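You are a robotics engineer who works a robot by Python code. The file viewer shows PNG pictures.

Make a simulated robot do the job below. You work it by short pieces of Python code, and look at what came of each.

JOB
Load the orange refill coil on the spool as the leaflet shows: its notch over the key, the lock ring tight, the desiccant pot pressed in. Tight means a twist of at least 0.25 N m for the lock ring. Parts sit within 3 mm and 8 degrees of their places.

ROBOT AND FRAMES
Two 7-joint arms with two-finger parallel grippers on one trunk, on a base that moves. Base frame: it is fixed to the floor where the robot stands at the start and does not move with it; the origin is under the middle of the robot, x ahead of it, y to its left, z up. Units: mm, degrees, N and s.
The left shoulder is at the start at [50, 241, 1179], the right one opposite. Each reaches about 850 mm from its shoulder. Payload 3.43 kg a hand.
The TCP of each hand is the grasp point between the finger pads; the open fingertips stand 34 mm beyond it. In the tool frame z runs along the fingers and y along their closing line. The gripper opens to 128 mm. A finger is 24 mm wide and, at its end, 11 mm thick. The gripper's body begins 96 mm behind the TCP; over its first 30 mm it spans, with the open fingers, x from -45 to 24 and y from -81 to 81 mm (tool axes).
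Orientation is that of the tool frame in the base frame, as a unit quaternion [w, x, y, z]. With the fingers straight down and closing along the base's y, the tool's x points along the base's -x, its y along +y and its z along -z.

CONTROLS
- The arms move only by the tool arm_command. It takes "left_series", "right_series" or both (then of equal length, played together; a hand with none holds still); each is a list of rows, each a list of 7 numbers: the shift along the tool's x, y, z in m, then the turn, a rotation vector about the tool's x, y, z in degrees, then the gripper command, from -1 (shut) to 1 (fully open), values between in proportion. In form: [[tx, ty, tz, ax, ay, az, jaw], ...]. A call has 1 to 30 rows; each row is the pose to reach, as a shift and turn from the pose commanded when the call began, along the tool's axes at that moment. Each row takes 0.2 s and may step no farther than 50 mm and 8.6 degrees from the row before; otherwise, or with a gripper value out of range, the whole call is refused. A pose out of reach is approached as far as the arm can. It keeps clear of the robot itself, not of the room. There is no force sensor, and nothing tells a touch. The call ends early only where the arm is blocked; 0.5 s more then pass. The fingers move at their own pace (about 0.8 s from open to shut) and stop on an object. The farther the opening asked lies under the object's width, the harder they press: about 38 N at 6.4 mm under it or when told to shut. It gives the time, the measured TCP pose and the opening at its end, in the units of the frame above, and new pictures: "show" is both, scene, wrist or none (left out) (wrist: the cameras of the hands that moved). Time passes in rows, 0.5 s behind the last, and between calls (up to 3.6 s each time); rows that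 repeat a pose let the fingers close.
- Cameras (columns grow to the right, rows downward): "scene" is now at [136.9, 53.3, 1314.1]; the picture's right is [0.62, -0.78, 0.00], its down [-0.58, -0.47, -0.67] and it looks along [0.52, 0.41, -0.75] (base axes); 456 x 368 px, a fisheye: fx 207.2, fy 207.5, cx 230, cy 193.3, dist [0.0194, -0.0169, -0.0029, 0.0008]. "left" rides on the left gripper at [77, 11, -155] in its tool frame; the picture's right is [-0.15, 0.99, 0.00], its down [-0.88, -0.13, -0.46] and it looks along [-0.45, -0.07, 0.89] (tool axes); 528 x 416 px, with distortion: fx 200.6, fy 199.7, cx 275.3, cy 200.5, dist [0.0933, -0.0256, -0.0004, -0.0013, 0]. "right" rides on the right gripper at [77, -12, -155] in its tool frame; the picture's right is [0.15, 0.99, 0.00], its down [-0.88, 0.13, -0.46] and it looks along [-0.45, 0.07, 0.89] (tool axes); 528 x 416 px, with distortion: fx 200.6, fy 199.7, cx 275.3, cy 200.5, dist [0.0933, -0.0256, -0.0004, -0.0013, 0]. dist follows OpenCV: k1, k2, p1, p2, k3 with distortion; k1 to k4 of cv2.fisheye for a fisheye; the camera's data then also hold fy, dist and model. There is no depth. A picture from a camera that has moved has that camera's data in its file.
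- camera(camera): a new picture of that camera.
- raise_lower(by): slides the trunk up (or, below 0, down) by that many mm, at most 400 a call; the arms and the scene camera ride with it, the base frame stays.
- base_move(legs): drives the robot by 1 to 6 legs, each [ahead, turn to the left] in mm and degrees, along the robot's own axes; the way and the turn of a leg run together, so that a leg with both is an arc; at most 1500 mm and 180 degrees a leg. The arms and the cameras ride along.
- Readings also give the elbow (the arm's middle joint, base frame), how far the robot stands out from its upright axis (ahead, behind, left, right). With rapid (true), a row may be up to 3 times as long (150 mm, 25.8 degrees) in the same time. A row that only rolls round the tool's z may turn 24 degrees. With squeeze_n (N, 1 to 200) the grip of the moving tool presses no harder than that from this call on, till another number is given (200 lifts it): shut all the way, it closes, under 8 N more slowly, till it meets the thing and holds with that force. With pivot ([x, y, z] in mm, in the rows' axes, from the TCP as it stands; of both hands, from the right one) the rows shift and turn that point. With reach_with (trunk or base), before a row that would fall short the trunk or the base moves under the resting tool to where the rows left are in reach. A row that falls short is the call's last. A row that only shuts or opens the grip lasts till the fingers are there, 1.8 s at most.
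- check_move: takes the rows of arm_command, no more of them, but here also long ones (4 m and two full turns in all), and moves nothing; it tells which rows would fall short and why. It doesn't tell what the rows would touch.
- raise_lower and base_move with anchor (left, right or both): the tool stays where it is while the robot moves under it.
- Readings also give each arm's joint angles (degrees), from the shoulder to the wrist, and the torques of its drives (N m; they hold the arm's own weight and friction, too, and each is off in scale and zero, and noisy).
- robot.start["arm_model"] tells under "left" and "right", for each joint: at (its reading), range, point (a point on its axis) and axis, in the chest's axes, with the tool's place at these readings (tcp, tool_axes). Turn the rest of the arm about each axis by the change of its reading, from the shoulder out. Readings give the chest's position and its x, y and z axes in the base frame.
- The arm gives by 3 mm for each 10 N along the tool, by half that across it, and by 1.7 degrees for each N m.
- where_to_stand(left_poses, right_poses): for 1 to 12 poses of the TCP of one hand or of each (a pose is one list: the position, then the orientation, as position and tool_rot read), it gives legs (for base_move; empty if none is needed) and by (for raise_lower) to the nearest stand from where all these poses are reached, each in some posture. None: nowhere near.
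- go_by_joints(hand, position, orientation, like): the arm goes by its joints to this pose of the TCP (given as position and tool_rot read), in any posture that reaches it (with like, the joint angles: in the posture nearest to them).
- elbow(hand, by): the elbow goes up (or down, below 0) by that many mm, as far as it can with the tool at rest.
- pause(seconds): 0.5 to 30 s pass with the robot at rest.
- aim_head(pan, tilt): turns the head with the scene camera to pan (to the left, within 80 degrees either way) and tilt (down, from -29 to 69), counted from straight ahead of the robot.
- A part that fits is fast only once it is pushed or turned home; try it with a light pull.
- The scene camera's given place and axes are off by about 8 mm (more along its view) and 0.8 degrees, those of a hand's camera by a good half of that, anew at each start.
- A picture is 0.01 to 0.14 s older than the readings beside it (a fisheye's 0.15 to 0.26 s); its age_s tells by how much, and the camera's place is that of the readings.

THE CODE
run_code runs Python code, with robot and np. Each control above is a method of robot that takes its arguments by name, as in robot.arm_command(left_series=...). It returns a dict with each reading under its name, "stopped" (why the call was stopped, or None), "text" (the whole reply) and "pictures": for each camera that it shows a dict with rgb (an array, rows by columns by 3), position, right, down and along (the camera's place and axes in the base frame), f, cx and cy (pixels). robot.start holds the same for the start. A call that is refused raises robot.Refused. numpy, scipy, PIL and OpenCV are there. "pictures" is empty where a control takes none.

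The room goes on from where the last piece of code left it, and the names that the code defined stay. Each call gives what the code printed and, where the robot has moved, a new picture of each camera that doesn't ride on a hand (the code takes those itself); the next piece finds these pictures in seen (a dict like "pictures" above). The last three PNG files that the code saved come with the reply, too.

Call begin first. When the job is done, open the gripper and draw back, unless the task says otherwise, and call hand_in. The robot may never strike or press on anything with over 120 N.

Request:
begin()

```text
The code runs in /workdir/runs/start0.
time_s: 0.0
left_position: [369.8, 494.2, 1111.0]
left_tool_rot: [0.001, 0.001, 1.0, 0.0]
left_grip_width: 128.1
left_joint angles: [-3.0, 110.4, 15.1, 95.3, 111.8, -99.2, 10.4]
left_joint torques: [8.5, 8.39, 7.63, -1.5, 0.0, 0.06, 0.09]
left_elbow: [74.3, 532.1, 1290.8]
right_position: [420.2, -335.5, 1088.4]
right_tool_rot: [-0.001, 0.001, 1.0, 0.0]
right_grip_width: 128.0
right_joint angles: [94.8, 62.8, -68.7, 103.8, -81.2, 114.1, -136.6]
right_joint torques: [10.76, -0.81, 6.03, -0.86, -0.04, 0.0, -0.05]
right_elbow: [206.4, -505.0, 1199.8]
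trunk travel left (down, up): [-350.0, 51.0]
robot x, y, heading: [1.1, 0.5, 0.1]
stands out: [467.0, 280.0, 592.0, 576.0]
chest position: [0.5, -0.5, 1178.3]
chest axes: [[1.0, 0.0, 0.0], [0.0, 1.0, 0.0], [0.0, 0.0, 1.0]]
head pan, tilt: [38.5, 48.3]
at 0 s; pictures: scene
```

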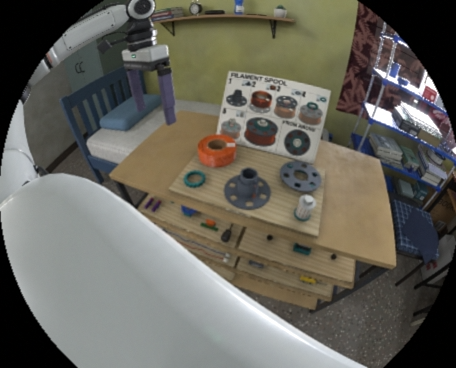

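```python
import pprint, os
from PIL import Image
s=robot.start
print({k:v for k,v in s.items() if k not in('pictures','text')})
p=s['pictures']['scene']
print({k:v for k,v in p.items() if k!='rgb'})
def save(p,name,sc=2):
    im=Image.fromarray(p['rgb']); im=im.resize((int(im.width*sc),int(im.height*sc)),Image.BICUBIC); im.save(name)
save(p,'scene.png',3)
for c in('left','right'):
    r=robot.camera(camera=c); p=r['pictures'][c]; print({k:v for k,v in p.items() if k!='rgb'}); save(p,c+'.png')
```

```text
{'stopped': None, 'time_s': 0.0, 'left_position': [369.8, 494.2, 1111.0], 'left_tool_rot': [0.001, 0.001, 1.0, 0.0], 'left_grip_width': 128.1, 'left_joint angles': [-3.0, 110.4, 15.1, 95.3, 111.8, -99.2, 10.4], 'left_joint torques': [8.5, 8.39, 7.63, -1.5, 0.0, 0.06, 0.09], 'left_elbow': [74.3, 532.1, 1290.8], 'right_position': [420.2, -335.5, 1088.4], 'right_tool_rot': [-0.001, 0.001, 1.0, 0.0], 'right_grip_width': 128.0, 'right_joint angles': [94.8, 62.8, -68.7, 103.8, -81.2, 114.1, -136.6], 'right_joint torques': [10.76, -0.81, 6.03, -0.86, -0.04, 0.0, -0.05], 'right_elbow': [206.4, -505.0, 1199.8], 'trunk travel left (down, up)': [-350.0, 51.0], 'robot x, y, heading': [1.1, 0.5, 0.1], 'stands out': [467.0, 280.0, 592.0, 576.0], 'chest position': [0.5, -0.5, 1178.3], 'chest axes': [[1.0, 0.0, 0.0], [0.0, 1.0, 0.0], [0.0, 0.0, 1.0]], 'head pan, tilt': [38.5, 48.3], 'arm_model': {'left': {'at': [-2.97, 110.44, 15.08, 95.29, 111.77, -99.15, 10.35], 'range': [[-66.0, 170.0], [-23.0, 147.0], [-147.0, 147.0], [2.0, 144.0], [-164.0, 164.0], [-115.0, 115.0], [-172.0, 172.0]], 'point': [[50.0, 176.8, 0.0], [50.0, 241.2, 0.0], [51.7, 328.3, 32.4], [75.1, 529.8, 112.0], [170.5, 531.3, 134.7], [368.6, 495.2, 167.4], [368.7, 495.2, 112.4]], 'axis': [[0.0, -1.0, 0.0], [0.9987, 0.0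, -0.0518], [-0.0181, -0.937, -0.3488], [0.2129, 0.3372, -0.917], [-0.9711, 0.1769, -0.1604], [-0.1793, -0.9838, 0.001], [-0.0012, 0.0012, 1.0]], 'slides': [False, False, False, False, False, False, False], 'tcp': [368.9, 495.0, -68.6], 'tool_axes': [[-1.0, -0.0004, -0.0012], [-0.0004, 1.0, -0.0012], [0.0012, -0.0012, -1.0]]}, 'right': {'at': [94.77, 62.78, -68.73, 103.75, -81.18, 114.12, -136.64], 'range': [[-66.0, 170.0], [-23.0, 147.0], [-147.0, 147.0], [2.0, 144.0], [-164.0, 164.0], [-115.0, 115.0], [-172.0, 172.0]], 'point': [[50.0, -176.7, 0.0], [50.0, -241.1, 0.0], [92.4, -323.8, 3.5], [207.2, -508.3, 20.4], [283.7, -463.5, 62.4], [419.2, -335.9, 145.9], [419.2, -335.8, 90.9]], 'axis': [[0.0, -1.0, 0.0], [0.0831, 0.0, -0.9965], [0.4559, -0.8892, 0.038], [-0.3989, -0.1659, 0.9019], [0.6645, 0.6255, 0.409], [-0.6856, 0.7279, 0.0006], [-0.0001, 0.0008, -1.0]], 'slides': [False, False, False, False, False, False, False], 'tcp': [419.2, -335.7, -90.1], 'tool_axes': [[-1.0, 0.0013, 0.0001], [0.0013, 1.0, 0.0008], [-0.0001, 0.0008, -1.0]]}}}
{'position': array([ 136.9,   53.3, 1314.1]), 'right': array([ 0.6231, -0.7821,  0.    ]), 'down': array([-0.584 , -0.4652, -0.6652]), 'along': array([ 0.5203,  0.4145, -0.7467]), 'f': 207.2, 'cx': 230.0, 'cy': 193.3, 'fy': 207.5, 'dist': array([ 0.0194, -0.0169, -0.0029,  0.0008]), 'model': 'fisheye', 'age_s': 0.203}
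{'position': array([ 290.8,  506.8, 1265.3]), 'right': array([ 0.1455,  0.9894, -0.0021]), 'down': array([ 0.8806, -0.1285,  0.4562]), 'along': array([ 0.451 , -0.0683, -0.8899]), 'f': 200.6, 'cx': 275.3, 'cy': 200.5, 'fy': 199.7, 'dist': array([ 0.0933, -0.0256, -0.0004, -0.0013,  0.    ]), 'model': 'radial', 'age_s': 0.024}
{'position': array([ 341.7, -347.8, 1244. ]), 'right': array([-1.460e-01,  9.893e-01,  7.000e-04]), 'down': array([0.88  , 0.1295, 0.4571]), 'along': array([ 0.4521,  0.0673, -0.8894]), 'f': 200.6, 'cx': 275.3, 'cy': 200.5, 'fy': 199.7, 'dist': array([ 0.0933, -0.0256, -0.0004, -0.0013,  0.    ]), 'model': 'radial', 'age_s': 0.051}
at 0 s; pictures: scene.png, left.png, right.png
```

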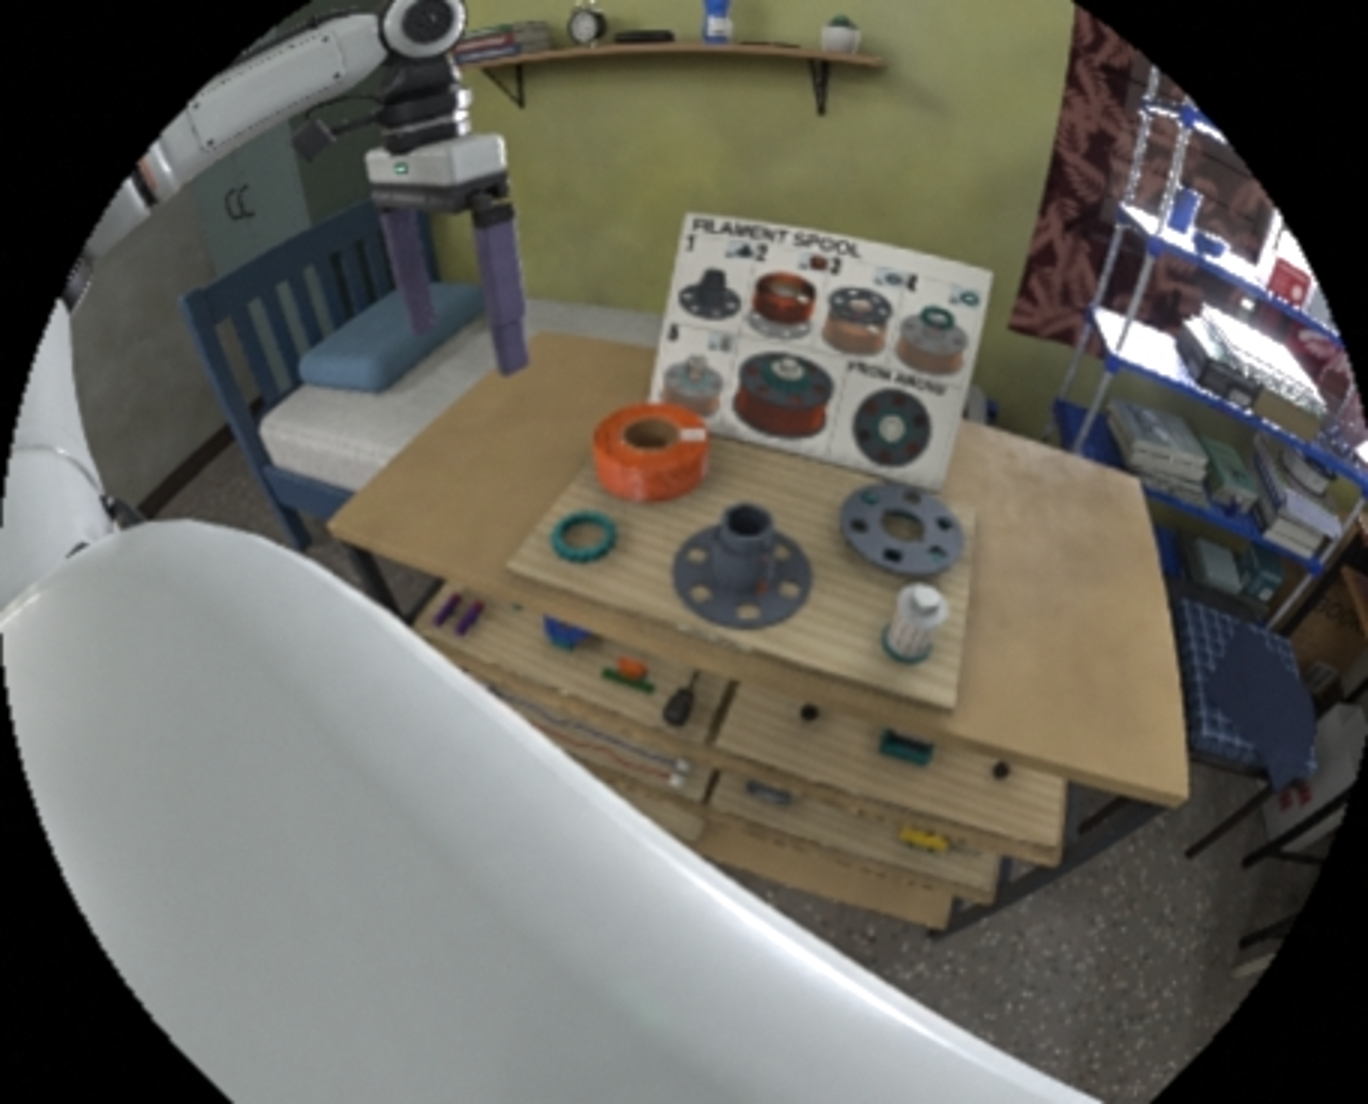

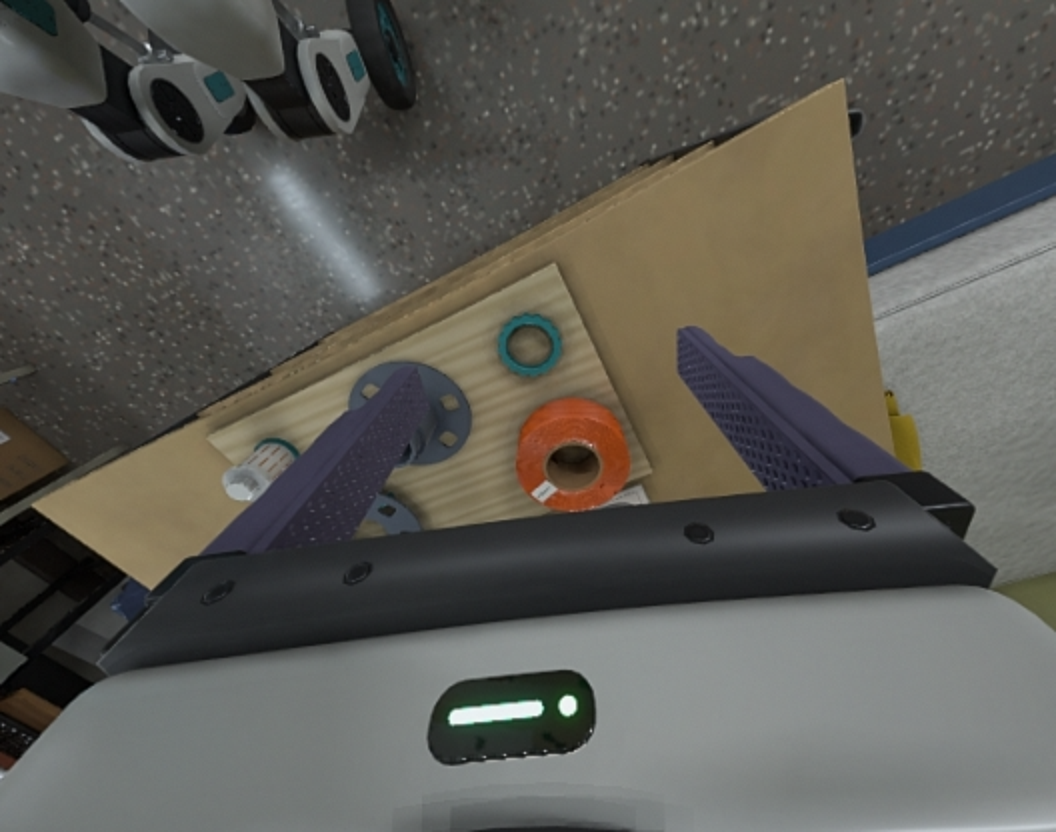

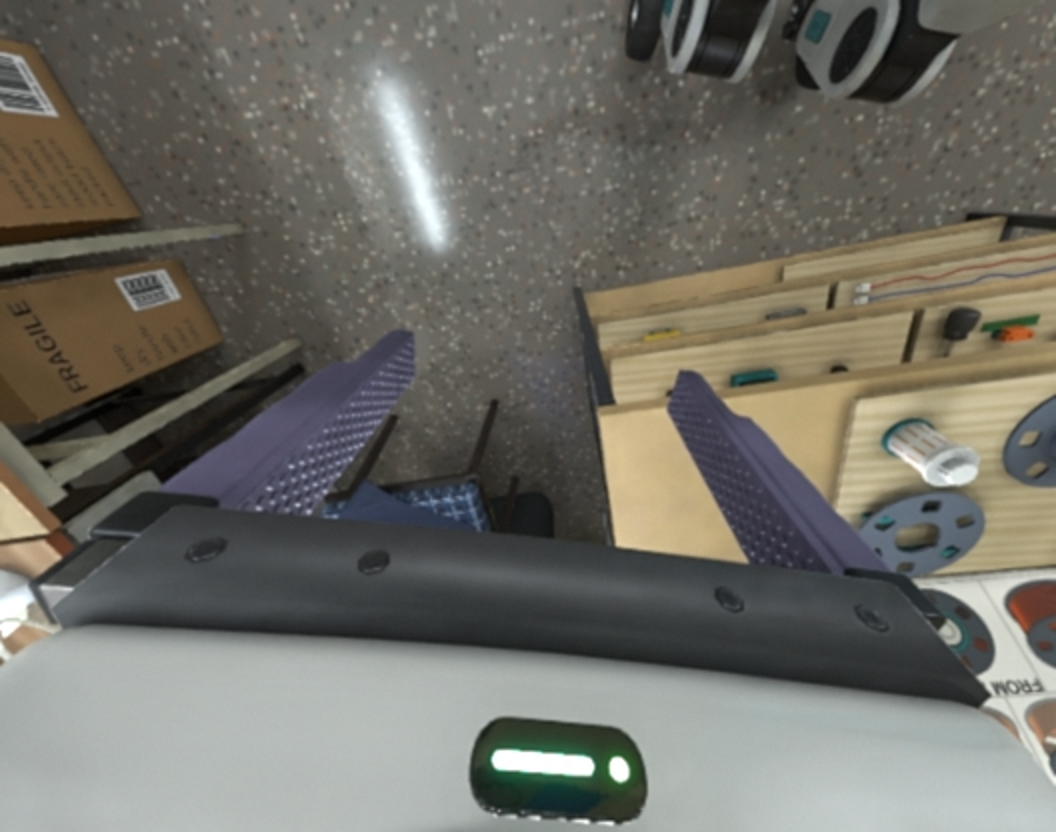

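```python
import cv2
from scipy.spatial.transform import Rotation as Rot
np.set_printoptions(precision=2,suppress=True,linewidth=160)
def Kof(p): return np.array([[p['f'],0,p['cx']],[0,p['fy'],p['cy']],[0,0,1.]])
def Rof(p):
    M=np.stack([p['right'],p['down'],p['along']],1); u,_,v=np.linalg.svd(M); return u@v
def ray(p,uv):
    uv=np.array(uv,float).reshape(-1,1,2)
    if p['model']=='fisheye': n=cv2.fisheye.undistortPoints(uv,Kof(p),np.array(p['dist'],float))
    else: n=cv2.undistortPointsIter(uv,Kof(p),np.array(p['dist'],float),None,None,(3,100,1e-9))
    n=n.reshape(-1,2); d=np.c_[n,np.ones(len(n))]@Rof(p).T
    d/=np.linalg.norm(d,axis=1)[:,None]
    return d[0] if len(d)==1 else d
def proj(p,X):
    X=np.array(X,float).reshape(-1,3); c=(X-p['position'])@Rof(p)
    if p['model']=='fisheye': uv,_=cv2.fisheye.projectPoints(c.reshape(-1,1,3),np.zeros(3),np.zeros(3),Kof(p),np.array(p['dist'],float))
    else: uv,_=cv2.projectPoints(c.reshape(-1,1,3),np.zeros(3),np.zeros(3),Kof(p),np.array(p['dist'],float))
    uv=uv.reshape(-1,2); return uv[0] if len(uv)==1 else uv
def onz(p,uv,z):
    d=ray(p,uv); o=np.array(p['position'])
    return o+d*((z-o[2])/d[...,2])[...,None]
def tri(obs):
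    A=np.zeros((3,3));b=np.zeros(3);L=[]
    for p,uv in obs:
        d=ray(p,uv);M=np.eye(3)-np.outer(d,d);A+=M;b+=M@p['position'];L.append((M,p['position']))
    X=np.linalg.solve(A,b); return X,np.array([np.linalg.norm(M@(X-o)) for M,o in L])
S0=s['pictures']['scene']; L0=robot.camera(camera='left')['pictures']['left']; R0=robot.camera(camera='right')['pictures']['right']
a=lambda u,v,k:((u+.5)/k-.5,(v+.5)/k-.5)
print('ring',tri([(S0,a(584,535,3)),(L0,a(531,344,2))]))
print('coil top',tri([(S0,a(650,433,3)),(L0,a(573,466,2))]))
print('pot top',tri([(S0,a(926,598,3)),(L0,a(238,484,2)),(R0,a(960,468,2))]))
print('flange',tri([(S0,a(902,526,3)),(R0,a(918,536,2))]))
print('board near left',tri([(S0,a(510,566,3)),(L0,a(555,263,2))]))
print('board near right',tri([(S0,a(953,706,3)),(L0,a(208,436,2)),(R0,a(855,398,2))]))
print('table near left',tri([(S0,a(328,527,3)),(L0,a(843,80,2))]))
print('table near right',tri([(S0,a(1187,798,3)),(L0,a(33,508,2)),(R0,a(598,408,2))]))
```

```text
ring (array([443.19, 458.94, 831.3 ]), array([8.21, 8.21]))
coil top (array([591.21, 487.41, 872.52]), array([9.45, 9.45]))
pot top (array([542.09, 106.33, 887.4 ]), array([9.68, 6.63, 3.48]))
flange (array([672.55, 175.03, 845.46]), array([4.73, 4.73]))
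board near left (array([362.15, 497.84, 824.19]), array([8.34, 8.34]))
board near right (array([509.25,  32.98, 813.08]), array([7.01, 3.87, 3.88]))
table near left (array([253.69, 756.07, 824.8 ]), array([3.5, 3.5]))
table near right (array([ 577.52, -255.55,  801.97]), array([4.28, 8.63, 9.53]))
at 0 s; pictures: none, as the robot has not moved
```

```python
for uv in [(400,108),(412,80),(330,135),(180,155),(130,160)]:
    print(uv,[onz(L0,a(*uv,2),z) for z in (100,300,500)])
for uv in [(640,58),(700,75),(870,100)]:
    print(uv,[onz(R0,a(*uv,2),z) for z in (100,300,500)])
print('shelf corners', tri([(S0,a(1058,862,3)),(R0,a(606,352,2))]), tri([(S0,a(993,900,3)),(R0,a(597,322,2))]), tri([(S0,a(948,925,3)),(R0,a(585,292,2))]))
def qdown(yaw):
    R=Rot.from_euler('z',yaw,degrees=True)*Rot.from_quat([0,1,0,0]); q=R.as_quat(); return [q[3],q[0],q[1],q[2]]
q=qdown(18)
r=robot.where_to_stand(left_poses=[[591,487,860]+q,[591,487,1000]+q,[443,459,850]+q,[520,290,870]+q,[520,290,1020]+q],right_poses=[[672,175,850]+q,[672,175,1000]+q,[542,106,880]+q,[520,290,880]+q,[520,290,1020]+q])
print(r['text'])
```

```text
(400, 108) [array([ 81.06, 186.06, 100.  ]), array([117.06, 241.11, 300.  ]), array([153.06, 296.16, 500.  ])]
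(412, 80) [array([ 37.33, 229.2 , 100.  ]), array([ 80.83, 276.84, 300.  ]), array([124.34, 324.49, 500.  ])]
(330, 135) [array([110.03,   8.32, 100.  ]), array([141.06,  93.87, 300.  ]), array([172.08, 179.43, 500.  ])]
(180, 155) [array([ 108.23, -350.12,  100.  ]), array([ 139.56, -203.04,  300.  ]), array([170.9 , -55.97, 500.  ])]
(130, 160) [array([ 104.34, -468.42,  100.  ]), array([ 136.34, -301.04,  300.  ]), array([ 168.35, -133.66,  500.  ])]
(640, 58) [array([  72.66, -193.21,  100.  ]), array([ 119.69, -220.24,  300.  ]), array([ 166.73, -247.26,  500.  ])]
(700, 75) [array([ 82.55, -56.96, 100.  ]), array([ 127.85, -107.8 ,  300.  ]), array([ 173.16, -158.65,  500.  ])]
(870, 100) [array([ 79.24, 325.46, 100.  ]), array([125.12, 207.76, 300.  ]), array([171.01,  90.05, 500.  ])]
shelf corners (array([ 567.75, -217.28,  576.71]), array([2.19, 2.19])) (array([ 569.76, -212.27,  370.91]), array([4.83, 4.83])) (array([ 564.77, -220.04,  151.1 ]), array([7.7, 7.7]))
legs: [[0.0, 26.6], [167.7, 0.0], [0.0, -11.6]]
by: 0.0
at 0 s; pictures: scene
```

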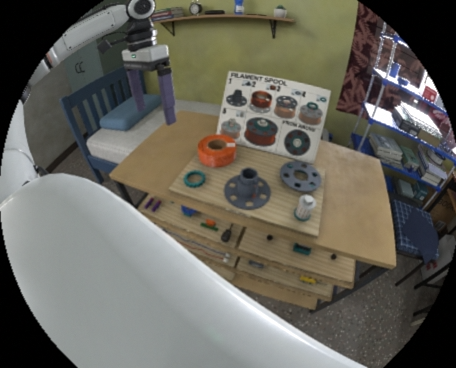

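```python
ST={'last':s,'jaw':{'left':1.0,'right':1.0}}
def q2R(q): return Rot.from_quat([q[1],q[2],q[3],q[0]])
def R2q(R):
    q=R.as_quat(); return [float(q[3]),float(q[0]),float(q[1]),float(q[2])]
def upd(r):
    if 'left_position' in r: ST['last']=r
    return r
def pose(h):
    r=ST['last']; return np.array(r[h+'_position']),q2R(r[h+'_tool_rot'])
def Rd(yaw,pitch=0,roll=0):
    # fingers down, yaw about base z; pitch>0 tips the fingers forward
    return Rot.from_euler('z',yaw,degrees=True)*Rot.from_euler('y',-pitch,degrees=True)*Rot.from_euler('x',roll,degrees=True)*Rot.from_quat([0,1,0,0])
def rep(r,h=None):
    for hh in ([h] if h else ['left','right']):
        R=q2R(r[hh+'_tool_rot']); e=(R*Rot.from_quat([0,1,0,0]).inv()).as_euler('ZYX',degrees=True)*[1,-1,1]
        print(hh,'t',r['time_s'],'pos',r[hh+'_position'],'ypr',e,'w',r[hh+'_grip_width'],'J',r[hh+'_joint angles'],'stop',r['stopped'])
def rows_to(h,pos,R,jaw,mm,deg):
    p0,R0_=pose(h)
    if R is None: R=R0_
    if pos is None: pos=p0
    d=R0_.inv().apply(np.array(pos,float)-p0); rv=(R0_.inv()*R).as_rotvec(degrees=True)
    n=max(1,int(np.ceil(max(np.linalg.norm(d)/mm,np.linalg.norm(rv)/deg))))
    return [list(d*k/n/1000)+list(rv*k/n)+[jaw] for k in range(1,n+1)]
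def move(h,pos=None,R=None,jaw=None,mm=35,deg=7,hold=1,quiet=False,**kw):
    if jaw is None: jaw=ST['jaw'][h]
    ST['jaw'][h]=jaw
    while True:
        rows=rows_to(h,pos,R,jaw,mm,deg)
        last=len(rows)+hold<=30
        rows=rows+[rows[-1]]*hold if last else rows[:28]
        r=upd(robot.arm_command(**{h+'_series':[[float(x) for x in w] for w in rows]},**kw))
        if last or r['stopped']: break
    if not quiet or r['stopped']: rep(r,h)
    return r
def chk(h,pos=None,R=None):
    rows=rows_to(h,pos,R,ST['jaw'][h],60,12)
    r=robot.check_move(**{h+'_series':[[float(x) for x in w] for w in rows]}); print(r['text']); return r
def cam(c,name=None,sc=2):
    p=robot.camera(camera=c)['pictures'][c]
    if name: save(p,name,sc)
    return p
r=move('right',[340,-335,1110])
r=upd(robot.base_move(legs=[[0,52],[200,0],[0,-34.3]])); print(r['text'])
r=upd(robot.aim_head(pan=0,tilt=45)); save(r['pictures']['scene'],'scene.png',3); S1=r['pictures']['scene']
```

```text
right t 1.2 pos [339.5, -336.2, 1110.7] ypr [-0.11 -0.    0.  ] w 128.0 J [104.8, 72.6, -72.3, 118.0, -69.7, 115.3, -129.2] stop None
time_s: 6.9
left_position: [327.7, 736.2, 1110.1]
left_tool_rot: [0.0, -0.152, 0.988, -0.001]
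left_grip_width: 128.1
left_joint angles: [-3.2, 110.8, 15.3, 95.0, 112.1, -99.2, 10.2]
left_joint torques: [8.7, 7.91, 7.25, -1.3, -0.01, 0.08, 0.07]
left_elbow: [40.5, 682.4, 1290.4]
right_position: [548.6, -66.3, 1109.3]
right_tool_rot: [0.0, -0.151, 0.989, 0.0]
right_grip_width: 128.0
right_joint angles: [104.6, 72.6, -72.1, 118.0, -69.6, 115.4, -129.2]
right_joint torques: [7.71, -2.56, 5.1, -2.05, -0.03, 0.03, -0.01]
right_elbow: [435.8, -306.7, 1210.1]
trunk travel left (down, up): [-348.0, 53.0]
robot x, y, heading: [123.5, 154.0, 17.5]
stands out: [414.0, 280.0, 592.0, 597.0]
chest position: [123.6, 152.8, 1177.1]
chest axes: [[0.9539, 0.3002, 0.0], [-0.3002, 0.9539, -0.0001], [-0.0001, 0.0001, 1.0]]
head pan, tilt: [38.5, 48.3]
at 8 s; pictures: scene, scene.png
```

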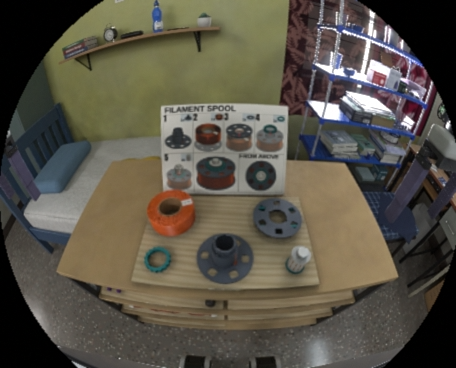

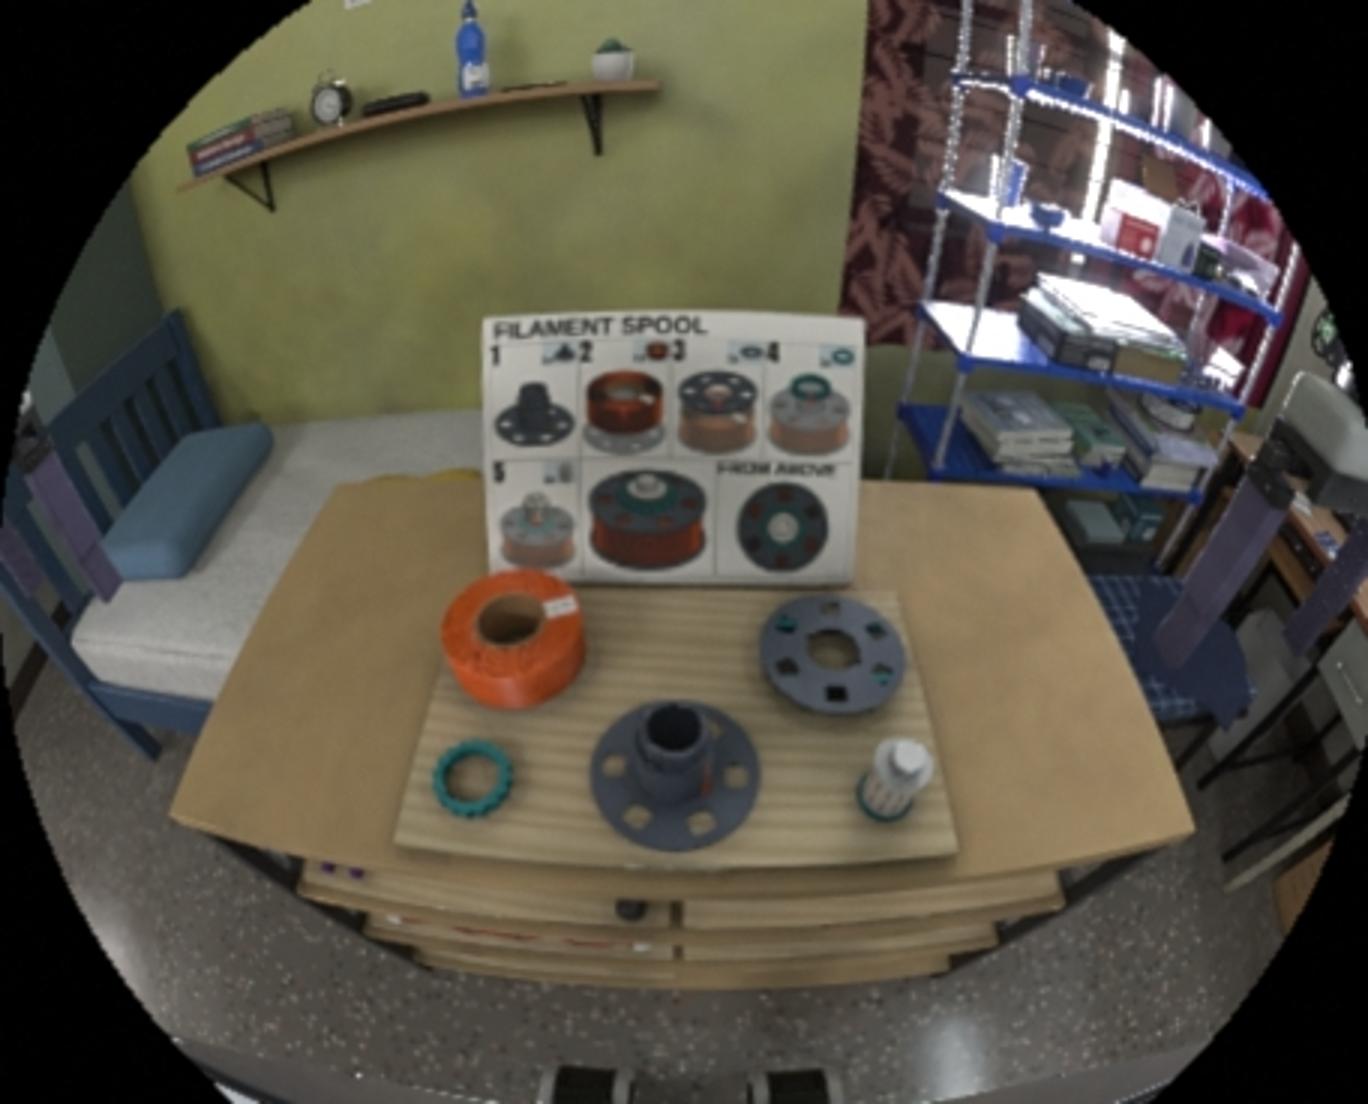

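```python
H0=17.5; O=np.array([123.5,154.0,0]); RW=Rot.from_euler('z',H0,degrees=True)
W=lambda *v: O+RW.apply(np.array(v if len(v)==3 else v[0],float))
Wi=lambda v: RW.inv().apply(np.array(v,float)-O)
for n,u0,u1 in [('TL',(687,214),(484,319)),('TR',(992,272),(864,320)),('BR',(943,488),(853,583)),('hub top',(747,517),(674,725)),('ring',(584,535),(473,777)),('coil',(650,433),(512,619)),('flange',(902,526),(832,648)),('pot',(926,598),(909,754))]:
    X,e=tri([(S0,a(*u0,3)),(S1,a(*u1,3))]); print(n,X,Wi(X),e)
print(Wi(pose('left')[0]),Wi(pose('right')[0]))
```

```text
TL [ 832.56  616.86 1078.71] [ 815.43  228.22 1078.71] [1.88 1.88]
TR [ 946.36  211.52 1078.91] [ 802.07 -192.58 1078.91] [1.2 1.2]
BR [794.58 168.37 832.31] [ 644.34 -188.09  832.31] [3.54 3.54]
hub top [512.39 286.18 912.67] [410.64   9.12 912.67] [1.84 1.84]
ring [443.06 449.08 844.07] [393.5  185.33 844.07] [1.4 1.4]
coil [585.04 473.09 890.44] [536.13 165.53 890.44] [0.44 0.44]
flange [686.23 179.43 838.34] [ 544.33 -144.96  838.34] [1.35 1.35]
pot [546.05 103.51 895.7 ] [ 387.81 -175.22  895.7 ] [0.71 0.71]
[ 370.11  493.44 1110.1 ] [ 338.96 -338.29 1109.2 ]
at 8 s; pictures: none, as the robot has not moved
```

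```python
chk('left',W(620,110,1080),Rd(H0,55))
```

```text
left hand would fall short: row 8 (row 8: joint 1, 2 at its end (1 is at the shoulder); short by 17.0 mm and 2.0 degrees; another posture of the arm reaches the last pose; with reach_with the robot looks for a place from which the rows are in reach)
at 8 s; pictures: scene
```

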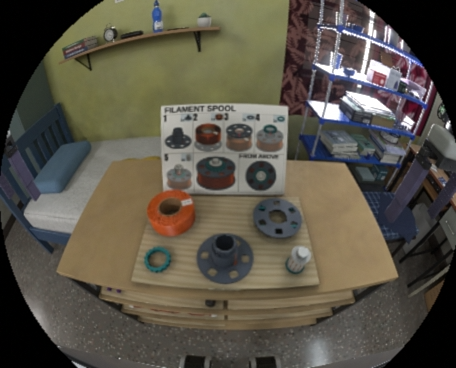

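```python
from scipy.optimize import least_squares
AM=s['arm_model']
def fk(h,J,full=False):
    m=AM[h]; R=Rot.identity(); t=np.zeros(3); pts=[]
    for i in range(7):
        p=np.array(m['point'][i]); ax=np.array(m['axis'][i]); ax/=np.linalg.norm(ax)
        pts.append(R.apply(p)+t)
        Ri=Rot.from_rotvec(ax*(J[i]-m['at'][i]),degrees=True)
        t=t+R.apply(p-Ri.apply(p)); R=R*Ri
    tcp=R.apply(m['tcp'])+t; Rt=R*Rot.from_matrix(np.array(m['tool_axes']).T)
    r=ST['last']; C=Rot.from_matrix(np.array(r['chest axes']).T); c=np.array(r['chest position'])
    if full: return C.apply(tcp)+c,C*Rt,C.apply(np.array(pts))+c
    return C.apply(tcp)+c,C*Rt
for h in('left','right'):
    p,R=fk(h,ST['last'][h+'_joint angles']); print(p,pose(h)[0],(R.inv()*pose(h)[1]).as_rotvec(degrees=True))
def ik(h,pos,R,J0,w=0.02):
    rg=np.array(AM[h]['range']); J0=np.clip(np.array(J0,float),rg[:,0]+.5,rg[:,1]-.5)
    def f(J):
        p,Rr=fk(h,J); return np.r_[p-pos,3*(Rr.inv()*R).as_rotvec(degrees=True),w*(J-J0)]
    o=least_squares(f,J0,bounds=(rg[:,0],rg[:,1]),max_nfev=60)
    return o.x,np.linalg.norm(o.fun[:6]),np.min(np.minimum(o.x-rg[:,0],rg[:,1]-o.x))
def iks(h,pos,R,n=14):
    rg=np.array(AM[h]['range']); rs=np.random.RandomState(0); out=[]
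    for k in range(n):
        J0=rg.mean(1)+rs.uniform(-.35,.35,7)*(rg[:,1]-rg[:,0])
        J,e,m=ik(h,pos,R,J0)
        if e<1: out.append((m,J,Wi(fk(h,J,True)[2][3])))
    out.sort(key=lambda x:-x[0])
    for m,J,el in out[:8]: print('  m %.0f'%m,np.round(J),np.round(el))
    return out
import time; t0=time.time()
print('leaflet L'); iks('left',W(620,110,1080),Rd(H0,55))
print('spool L'); iks('left',W(410,10,900),Rd(H0))
print('coil L'); iks('left',W(536,165,880),Rd(H0))
print('spool R'); iks('right',W(410,10,900),Rd(H0))
print(time.time()-t0)
```

```text
[ 327.77  735.41 1110.48] [ 328.1  735.9 1110.1] [ 0.03  0.05 -0.06]
[ 548.3   -65.45 1110.08] [ 548.5  -66.7 1109.2] [ 0.07 -0.04  0.05]
leaflet L
  m 26 [  96.   33.  -90.  106. -138.   77. -101.] [ 320.  391. 1205.]
  m 20 [  83.   31.  -75.  106. -144.   84. -110.] [ 323.  385. 1151.]
  m 18 [ 56.  15. -39. 106.  12. -97.  41.] [ 309.  306. 1020.]
  m 18 [ 55.  14. -38. 106.  11. -97.  40.] [ 308.  301. 1016.]
  m 17 [ 45.  -5. -21. 106.  -8. -98.  19.] [281. 208. 972.]
  m 15 [ 43.  -8. -17. 106. -11. -97.  14.] [274. 188. 968.]
  m 7 [  66.   24.  -53.  106. -157.   93. -125.] [ 320.  351. 1070.]
  m 0 [ 40. -23.  -6. 106. -24. -92.  -0.] [249. 117. 973.]
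spool L
  m 36 [  94.   15. -102.   98.   92.  -79.   83.] [ 354.  300. 1193.]
  m 35 [ 102.   12. -111.   98.  -80.   70.  -98.] [ 351.  288. 1235.]
  m 29 [ 108.   10. -118.   98.  106.  -64.   81.] [ 346.  275. 1263.]
  m 26 [ 83.  16. -90.  98. -97.  89. -97.] [ 352.  305. 1141.]
  m 24 [ 82.  16. -88.  98. -98.  91. -98.] [ 351.  305. 1135.]
  m 1 [  59.   10.  -62.   98. -120.  114. -106.] [ 319.  274. 1025.]
  m 0 [  57.    9.  -60.   98.   58. -115.   74.] [ 315.  270. 1019.]
  m 0 [  57.    9.  -60.   98.   58. -115.   74.] [ 315.  270. 1019.]
coil L
  m 39 [  94.   29. -108.   79.  -83.   75. -131.] [ 331.  371. 1192.]
  m 34 [ 87.  30. -97.  79.  89. -81.  49.] [ 328.  377. 1161.]
  m 25 [  77.   30.  -81.   79. -102.   90. -132.] [ 322.  377. 1117.]
  m 10 [  61.   24.  -55.   79. -121.  105. -137.] [ 310.  351. 1048.]
  m 0 [  52.   15.  -36.   79.   41. -115.   34.] [ 298.  309. 1003.]
  m 0 [  52.   15.  -36.   79.   41. -115.   34.] [ 298.  309. 1003.]
  m 0 [  52.   15.  -36.   79.   41. -115.   34.] [ 298.  309. 1003.]
spool R
  m 34 [  93.   11. -101.   95.   92.  -79.   84.] [ 358. -281. 1191.]
  m 33 [  96.   10. -105.   95.   95.  -76.   83.] [ 357. -277. 1207.]
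  m 31 [ 103.    8. -112.   95.  -78.   69.  -98.] [ 353. -266. 1241.]
  m 26 [ 84.  12. -90.  95. -96.  89. -97.] [ 355. -286. 1144.]
  m 25 [ 83.  12. -89.  95. -97.  90. -97.] [ 355. -286. 1140.]
  m 2 [  60.    6.  -63.   95. -121.  113. -105.] [ 322. -257. 1028.]
  m 0 [  58.    5.  -60.   95.   57. -115.   74.] [ 317. -251. 1019.]
  m 0 [  58.    5.  -60.   95.   57. -115.   74.] [ 317. -251. 1019.]
8.506923198699951
at 8 s; pictures: none, as the robot has not moved
```

```python
P=W(480,400,1130);R=Rd(H0,30)
J,e,m=ik('left',P,R,[96,50,-90,106,70,-85,70]); print(J,e,m)
r=upd(robot.go_by_joints(hand='left',position=[float(x) for x in P],orientation=R2q(R),like=[float(x) for x in J])); rep(r)
chk('left',W(620,110,1080),Rd(H0,55))
```

```text
[106.69  78.06 -78.61 109.62  86.85 -89.38  31.35] 0.009619896652192358 25.61649852077514
left t 12.7 pos [461.8, 679.6, 1129.2] ypr [17.75 30.04  0.  ] w 128.1 J [90.9, 77.4, -61.8, 110.2, 84.1, -91.9, 31.5] stop None
right t 12.7 pos [548.0, -66.8, 1108.5] ypr [17.36 -0.    0.  ] w 128.0 J [101.1, 72.9, -69.4, 118.8, -70.7, 115.2, -129.1] stop None
every row is in reach
at 13 s; pictures: scene
```

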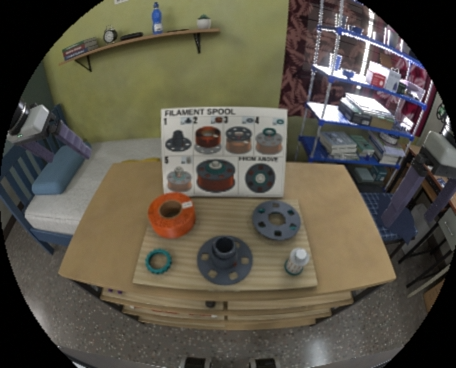

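```python
move('left',W(620,110,1080),Rd(H0,55))
def saveu(p,name,sc=3,box=None,flip=True):
    im=Image.fromarray(p['rgb'])
    if box: im=im.crop(box)
    im=im.resize((int(im.width*sc),int(im.height*sc)),Image.LANCZOS)
    if flip: im=im.rotate(180)
    im.save(name)
L1=cam('left'); saveu(L1,'left.png',2.5)
```

```text
left t 15.2 pos [681.4, 443.8, 1079.3] ypr [17.03 55.14  0.46] w 128.1 J [83.9, 32.0, -77.3, 106.3, 35.1, -82.9, 71.7] stop None
at 15 s; pictures: scene, left.png
```

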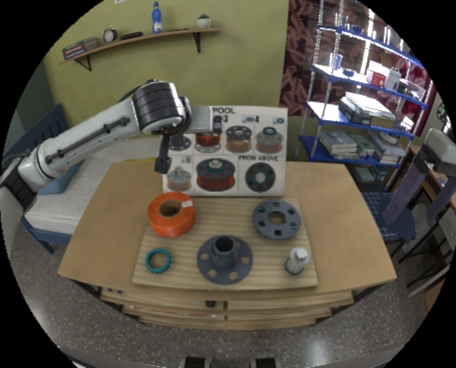

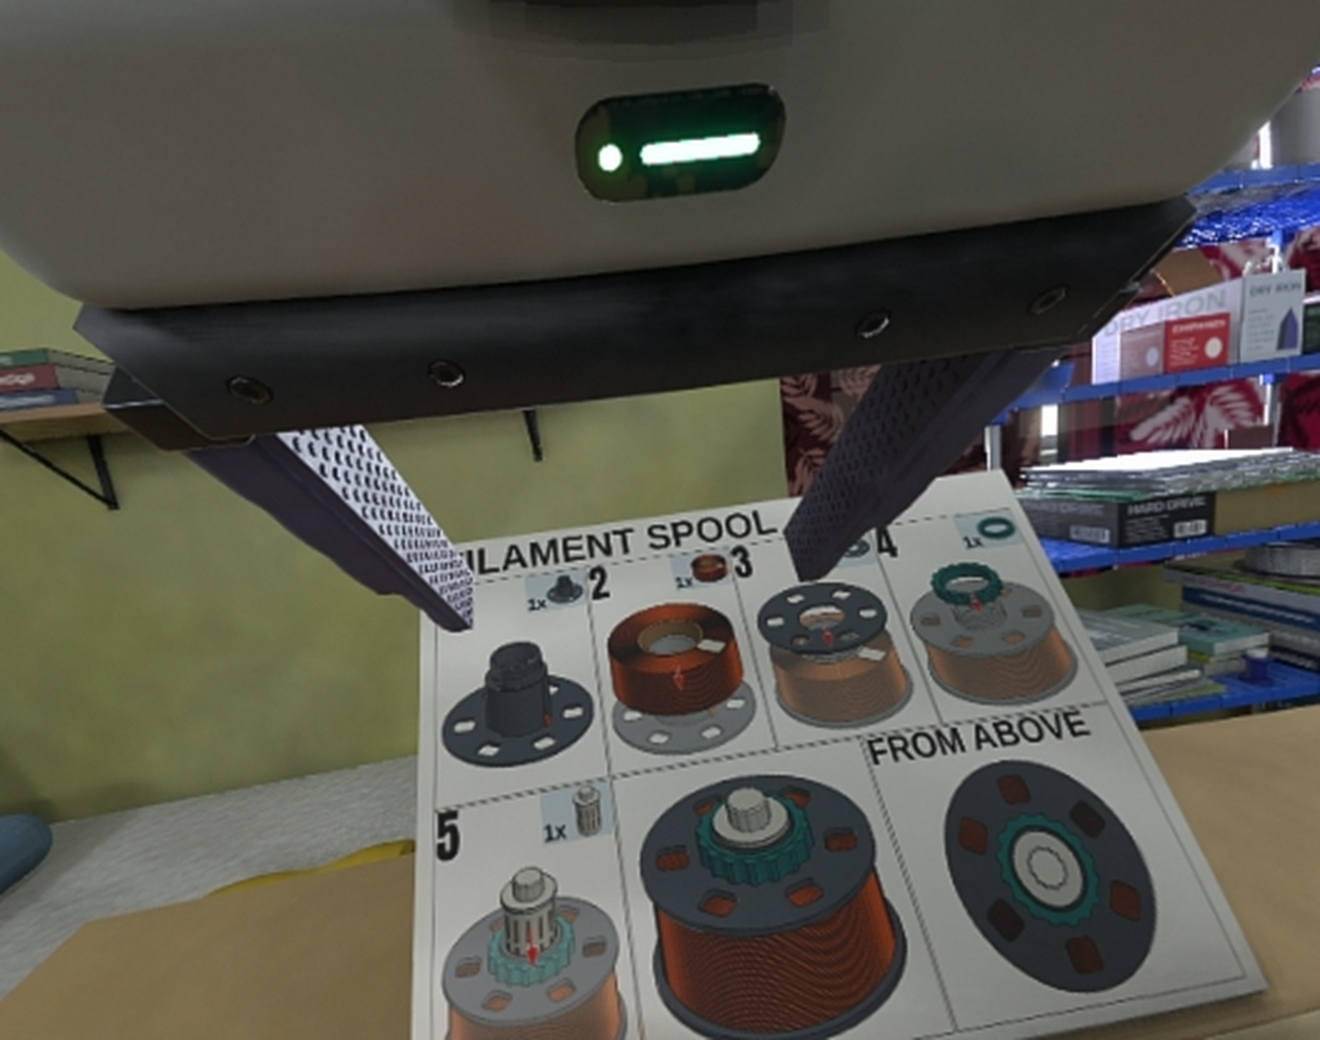

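```python
move('left',W(690,70,1075),Rd(H0,50))
L2=cam('left')
def rect(p,org,ux,uy,w,h,sc,name=None):
    xs=(np.arange(int(w*sc))/sc-w/2); ys=(np.arange(int(h*sc))/sc-h/2)
    X=np.array(org)[None,None]+xs[None,:,None]*np.array(ux)+ys[:,None,None]*np.array(uy)
    uv=proj(p,X.reshape(-1,3)).reshape(len(ys),len(xs),2).astype(np.float32)
    im=cv2.remap(np.ascontiguousarray(p['rgb']),uv[...,0],uv[...,1],cv2.INTER_CUBIC)
    if name: Image.fromarray(im).save(name)
    return im
ux=RW.apply([0,-1,0]); uy=RW.apply([-.553,0,-.833])
rect(L2,W(726,18,955),ux,uy,440,320,3.2,'leaf.png');
```

```text
left t 16.4 pos [759.0, 429.4, 1075.7] ypr [17.68 49.88 -0.35] w 128.1 J [85.8, 18.7, -75.8, 81.1, 40.5, -76.9, 61.8] stop None
at 16 s; pictures: scene, leaf.png
```

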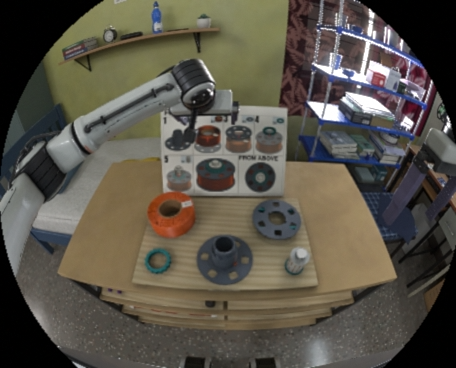

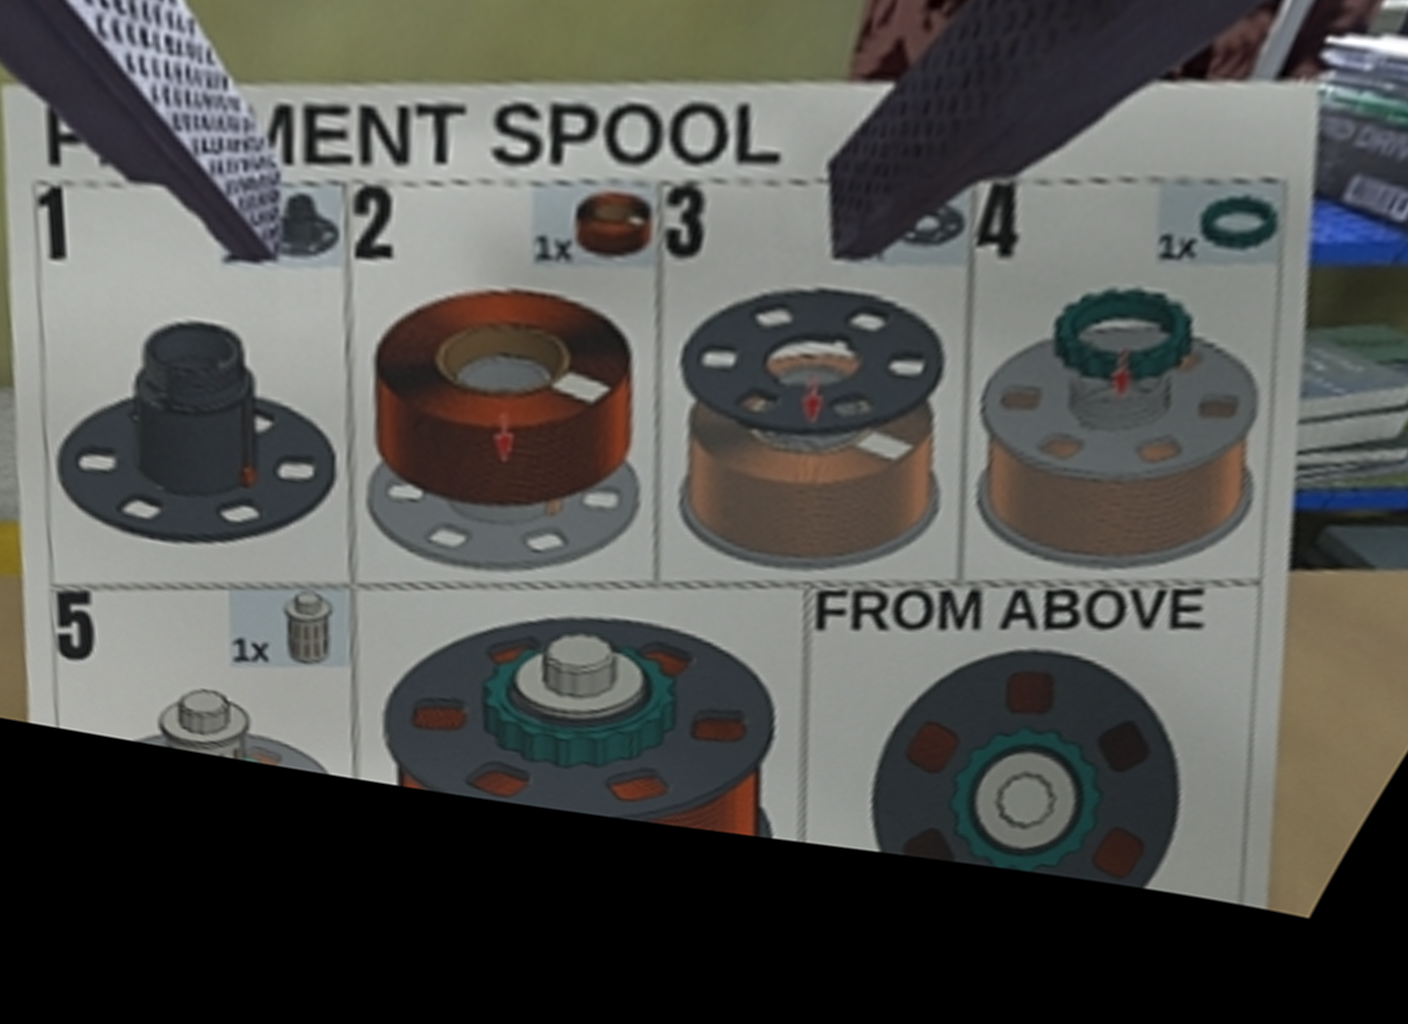

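```python
move('left',W(560,70,1090),Rd(H0,40))
move('left',W(450,10,1000),Rd(H0,0))
L3=cam('left'); saveu(L3,'left.png',2.5)
ex=RW.apply([0,-1,0]); ey=RW.apply([-1,0,0])
saveu(L3,'crop.png',6,box=(170,50,370,250))
```

```text
left t 17.7 pos [635.5, 391.5, 1091.1] ypr [17.26 40.25  0.05] w 128.1 J [88.3, 24.8, -71.9, 104.8, 53.2, -96.8, 71.4] stop None
left t 19.3 pos [548.6, 295.5, 998.9] ypr [17.6  -0.39 -0.29] w 128.1 J [87.9, 12.6, -78.3, 88.5, 87.9, -101.1, 75.5] stop None
at 19 s; pictures: scene, left.png, crop.png
```

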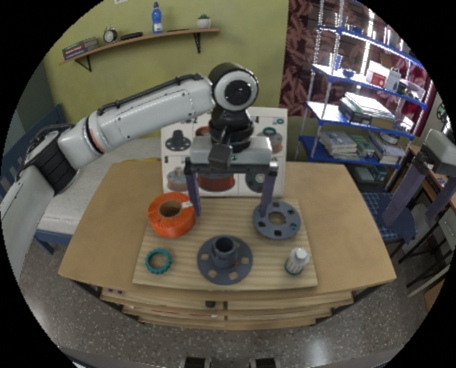

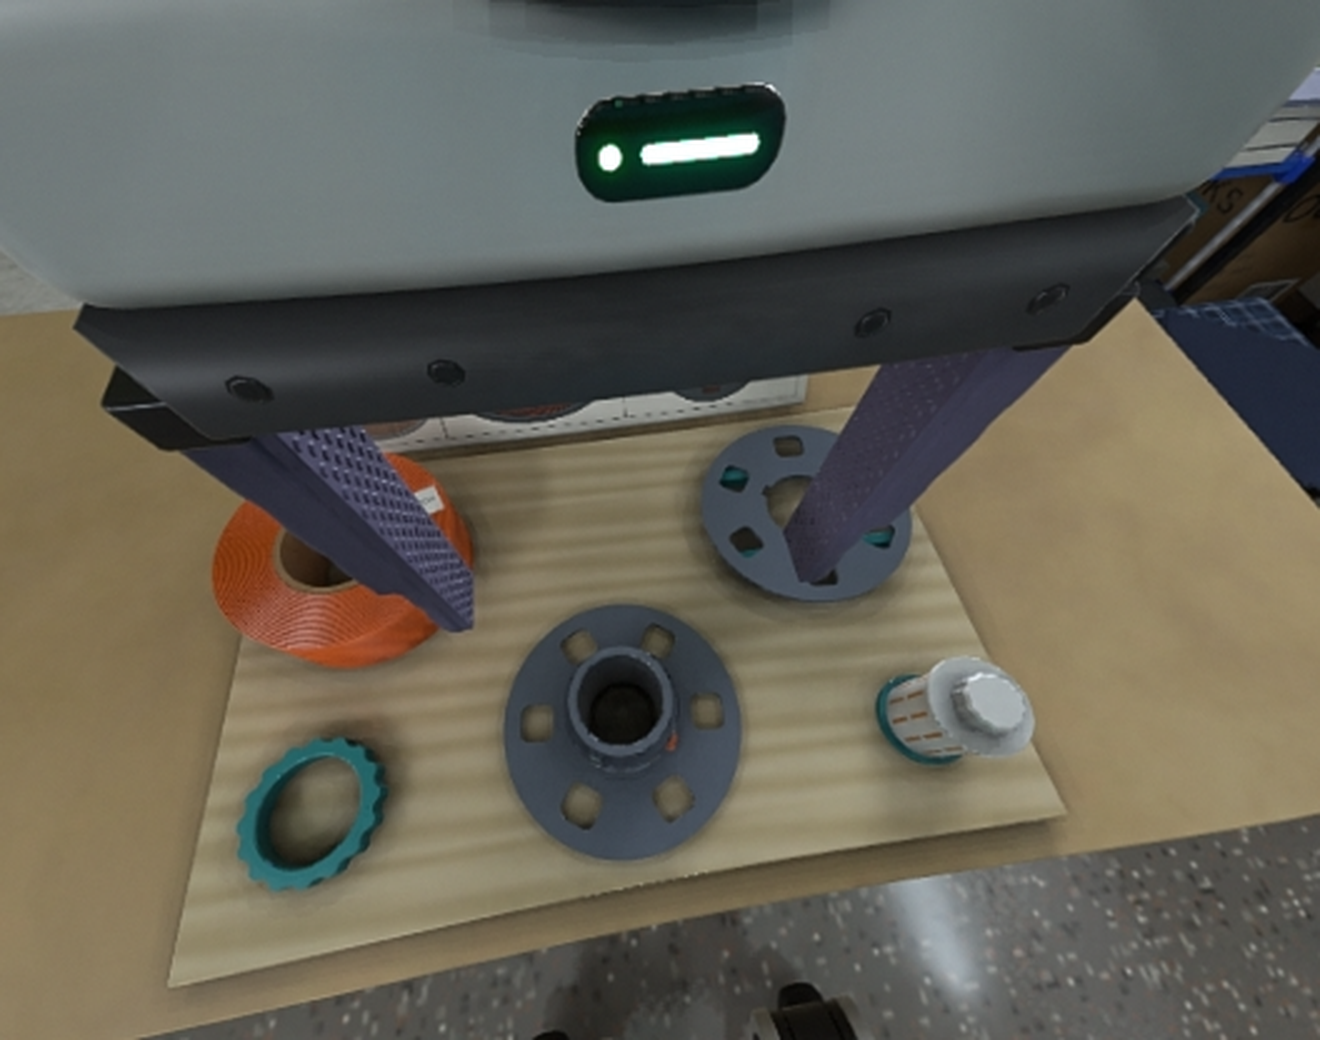

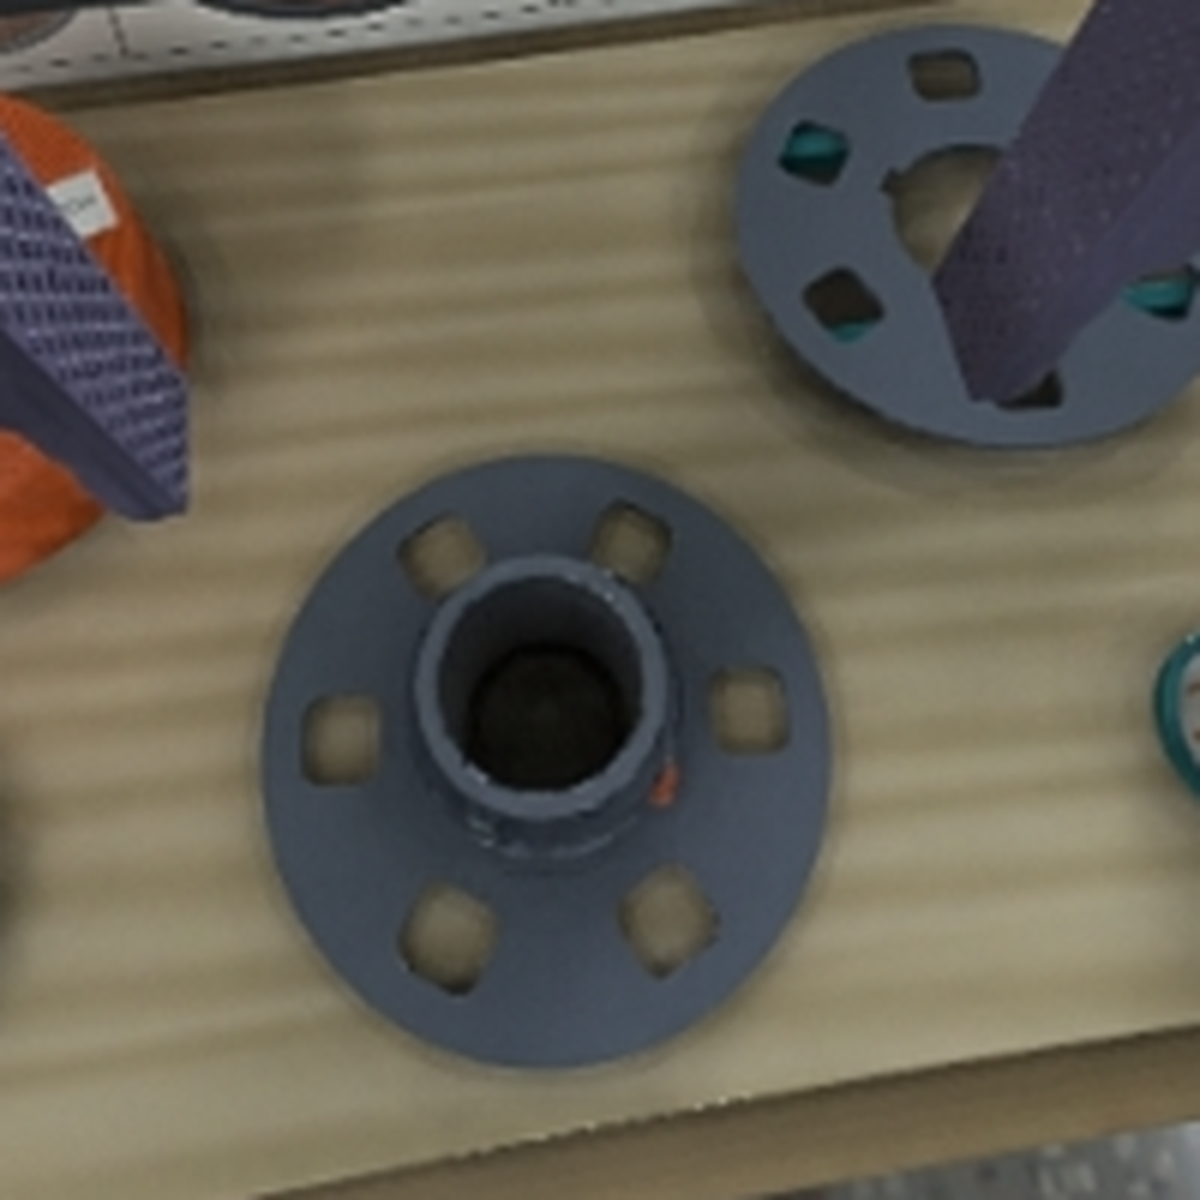

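```python
V={'L3':L3}
move('left',W(420,10,990),Rd(H0,40))
move('left',W(425,10,915),Rd(H0,40))
V['L4']=cam('left'); saveu(V['L4'],'left.png',2.5)
saveu(V['L4'],'crop.png',6,box=(180,40,380,240))
```

```text
left t 21.0 pos [522.3, 289.2, 991.1] ypr [17.68 40.23 -0.11] w 128.1 J [91.8, 14.5, -92.7, 125.1, 52.0, -100.9, 107.8] stop None
left t 22.2 pos [525.4, 293.3, 915.5] ypr [17.53 40.13 -0.03] w 128.1 J [85.4, 14.2, -103.0, 122.2, 41.0, -95.0, 111.2] stop None
at 22 s; pictures: scene, left.png, crop.png
```

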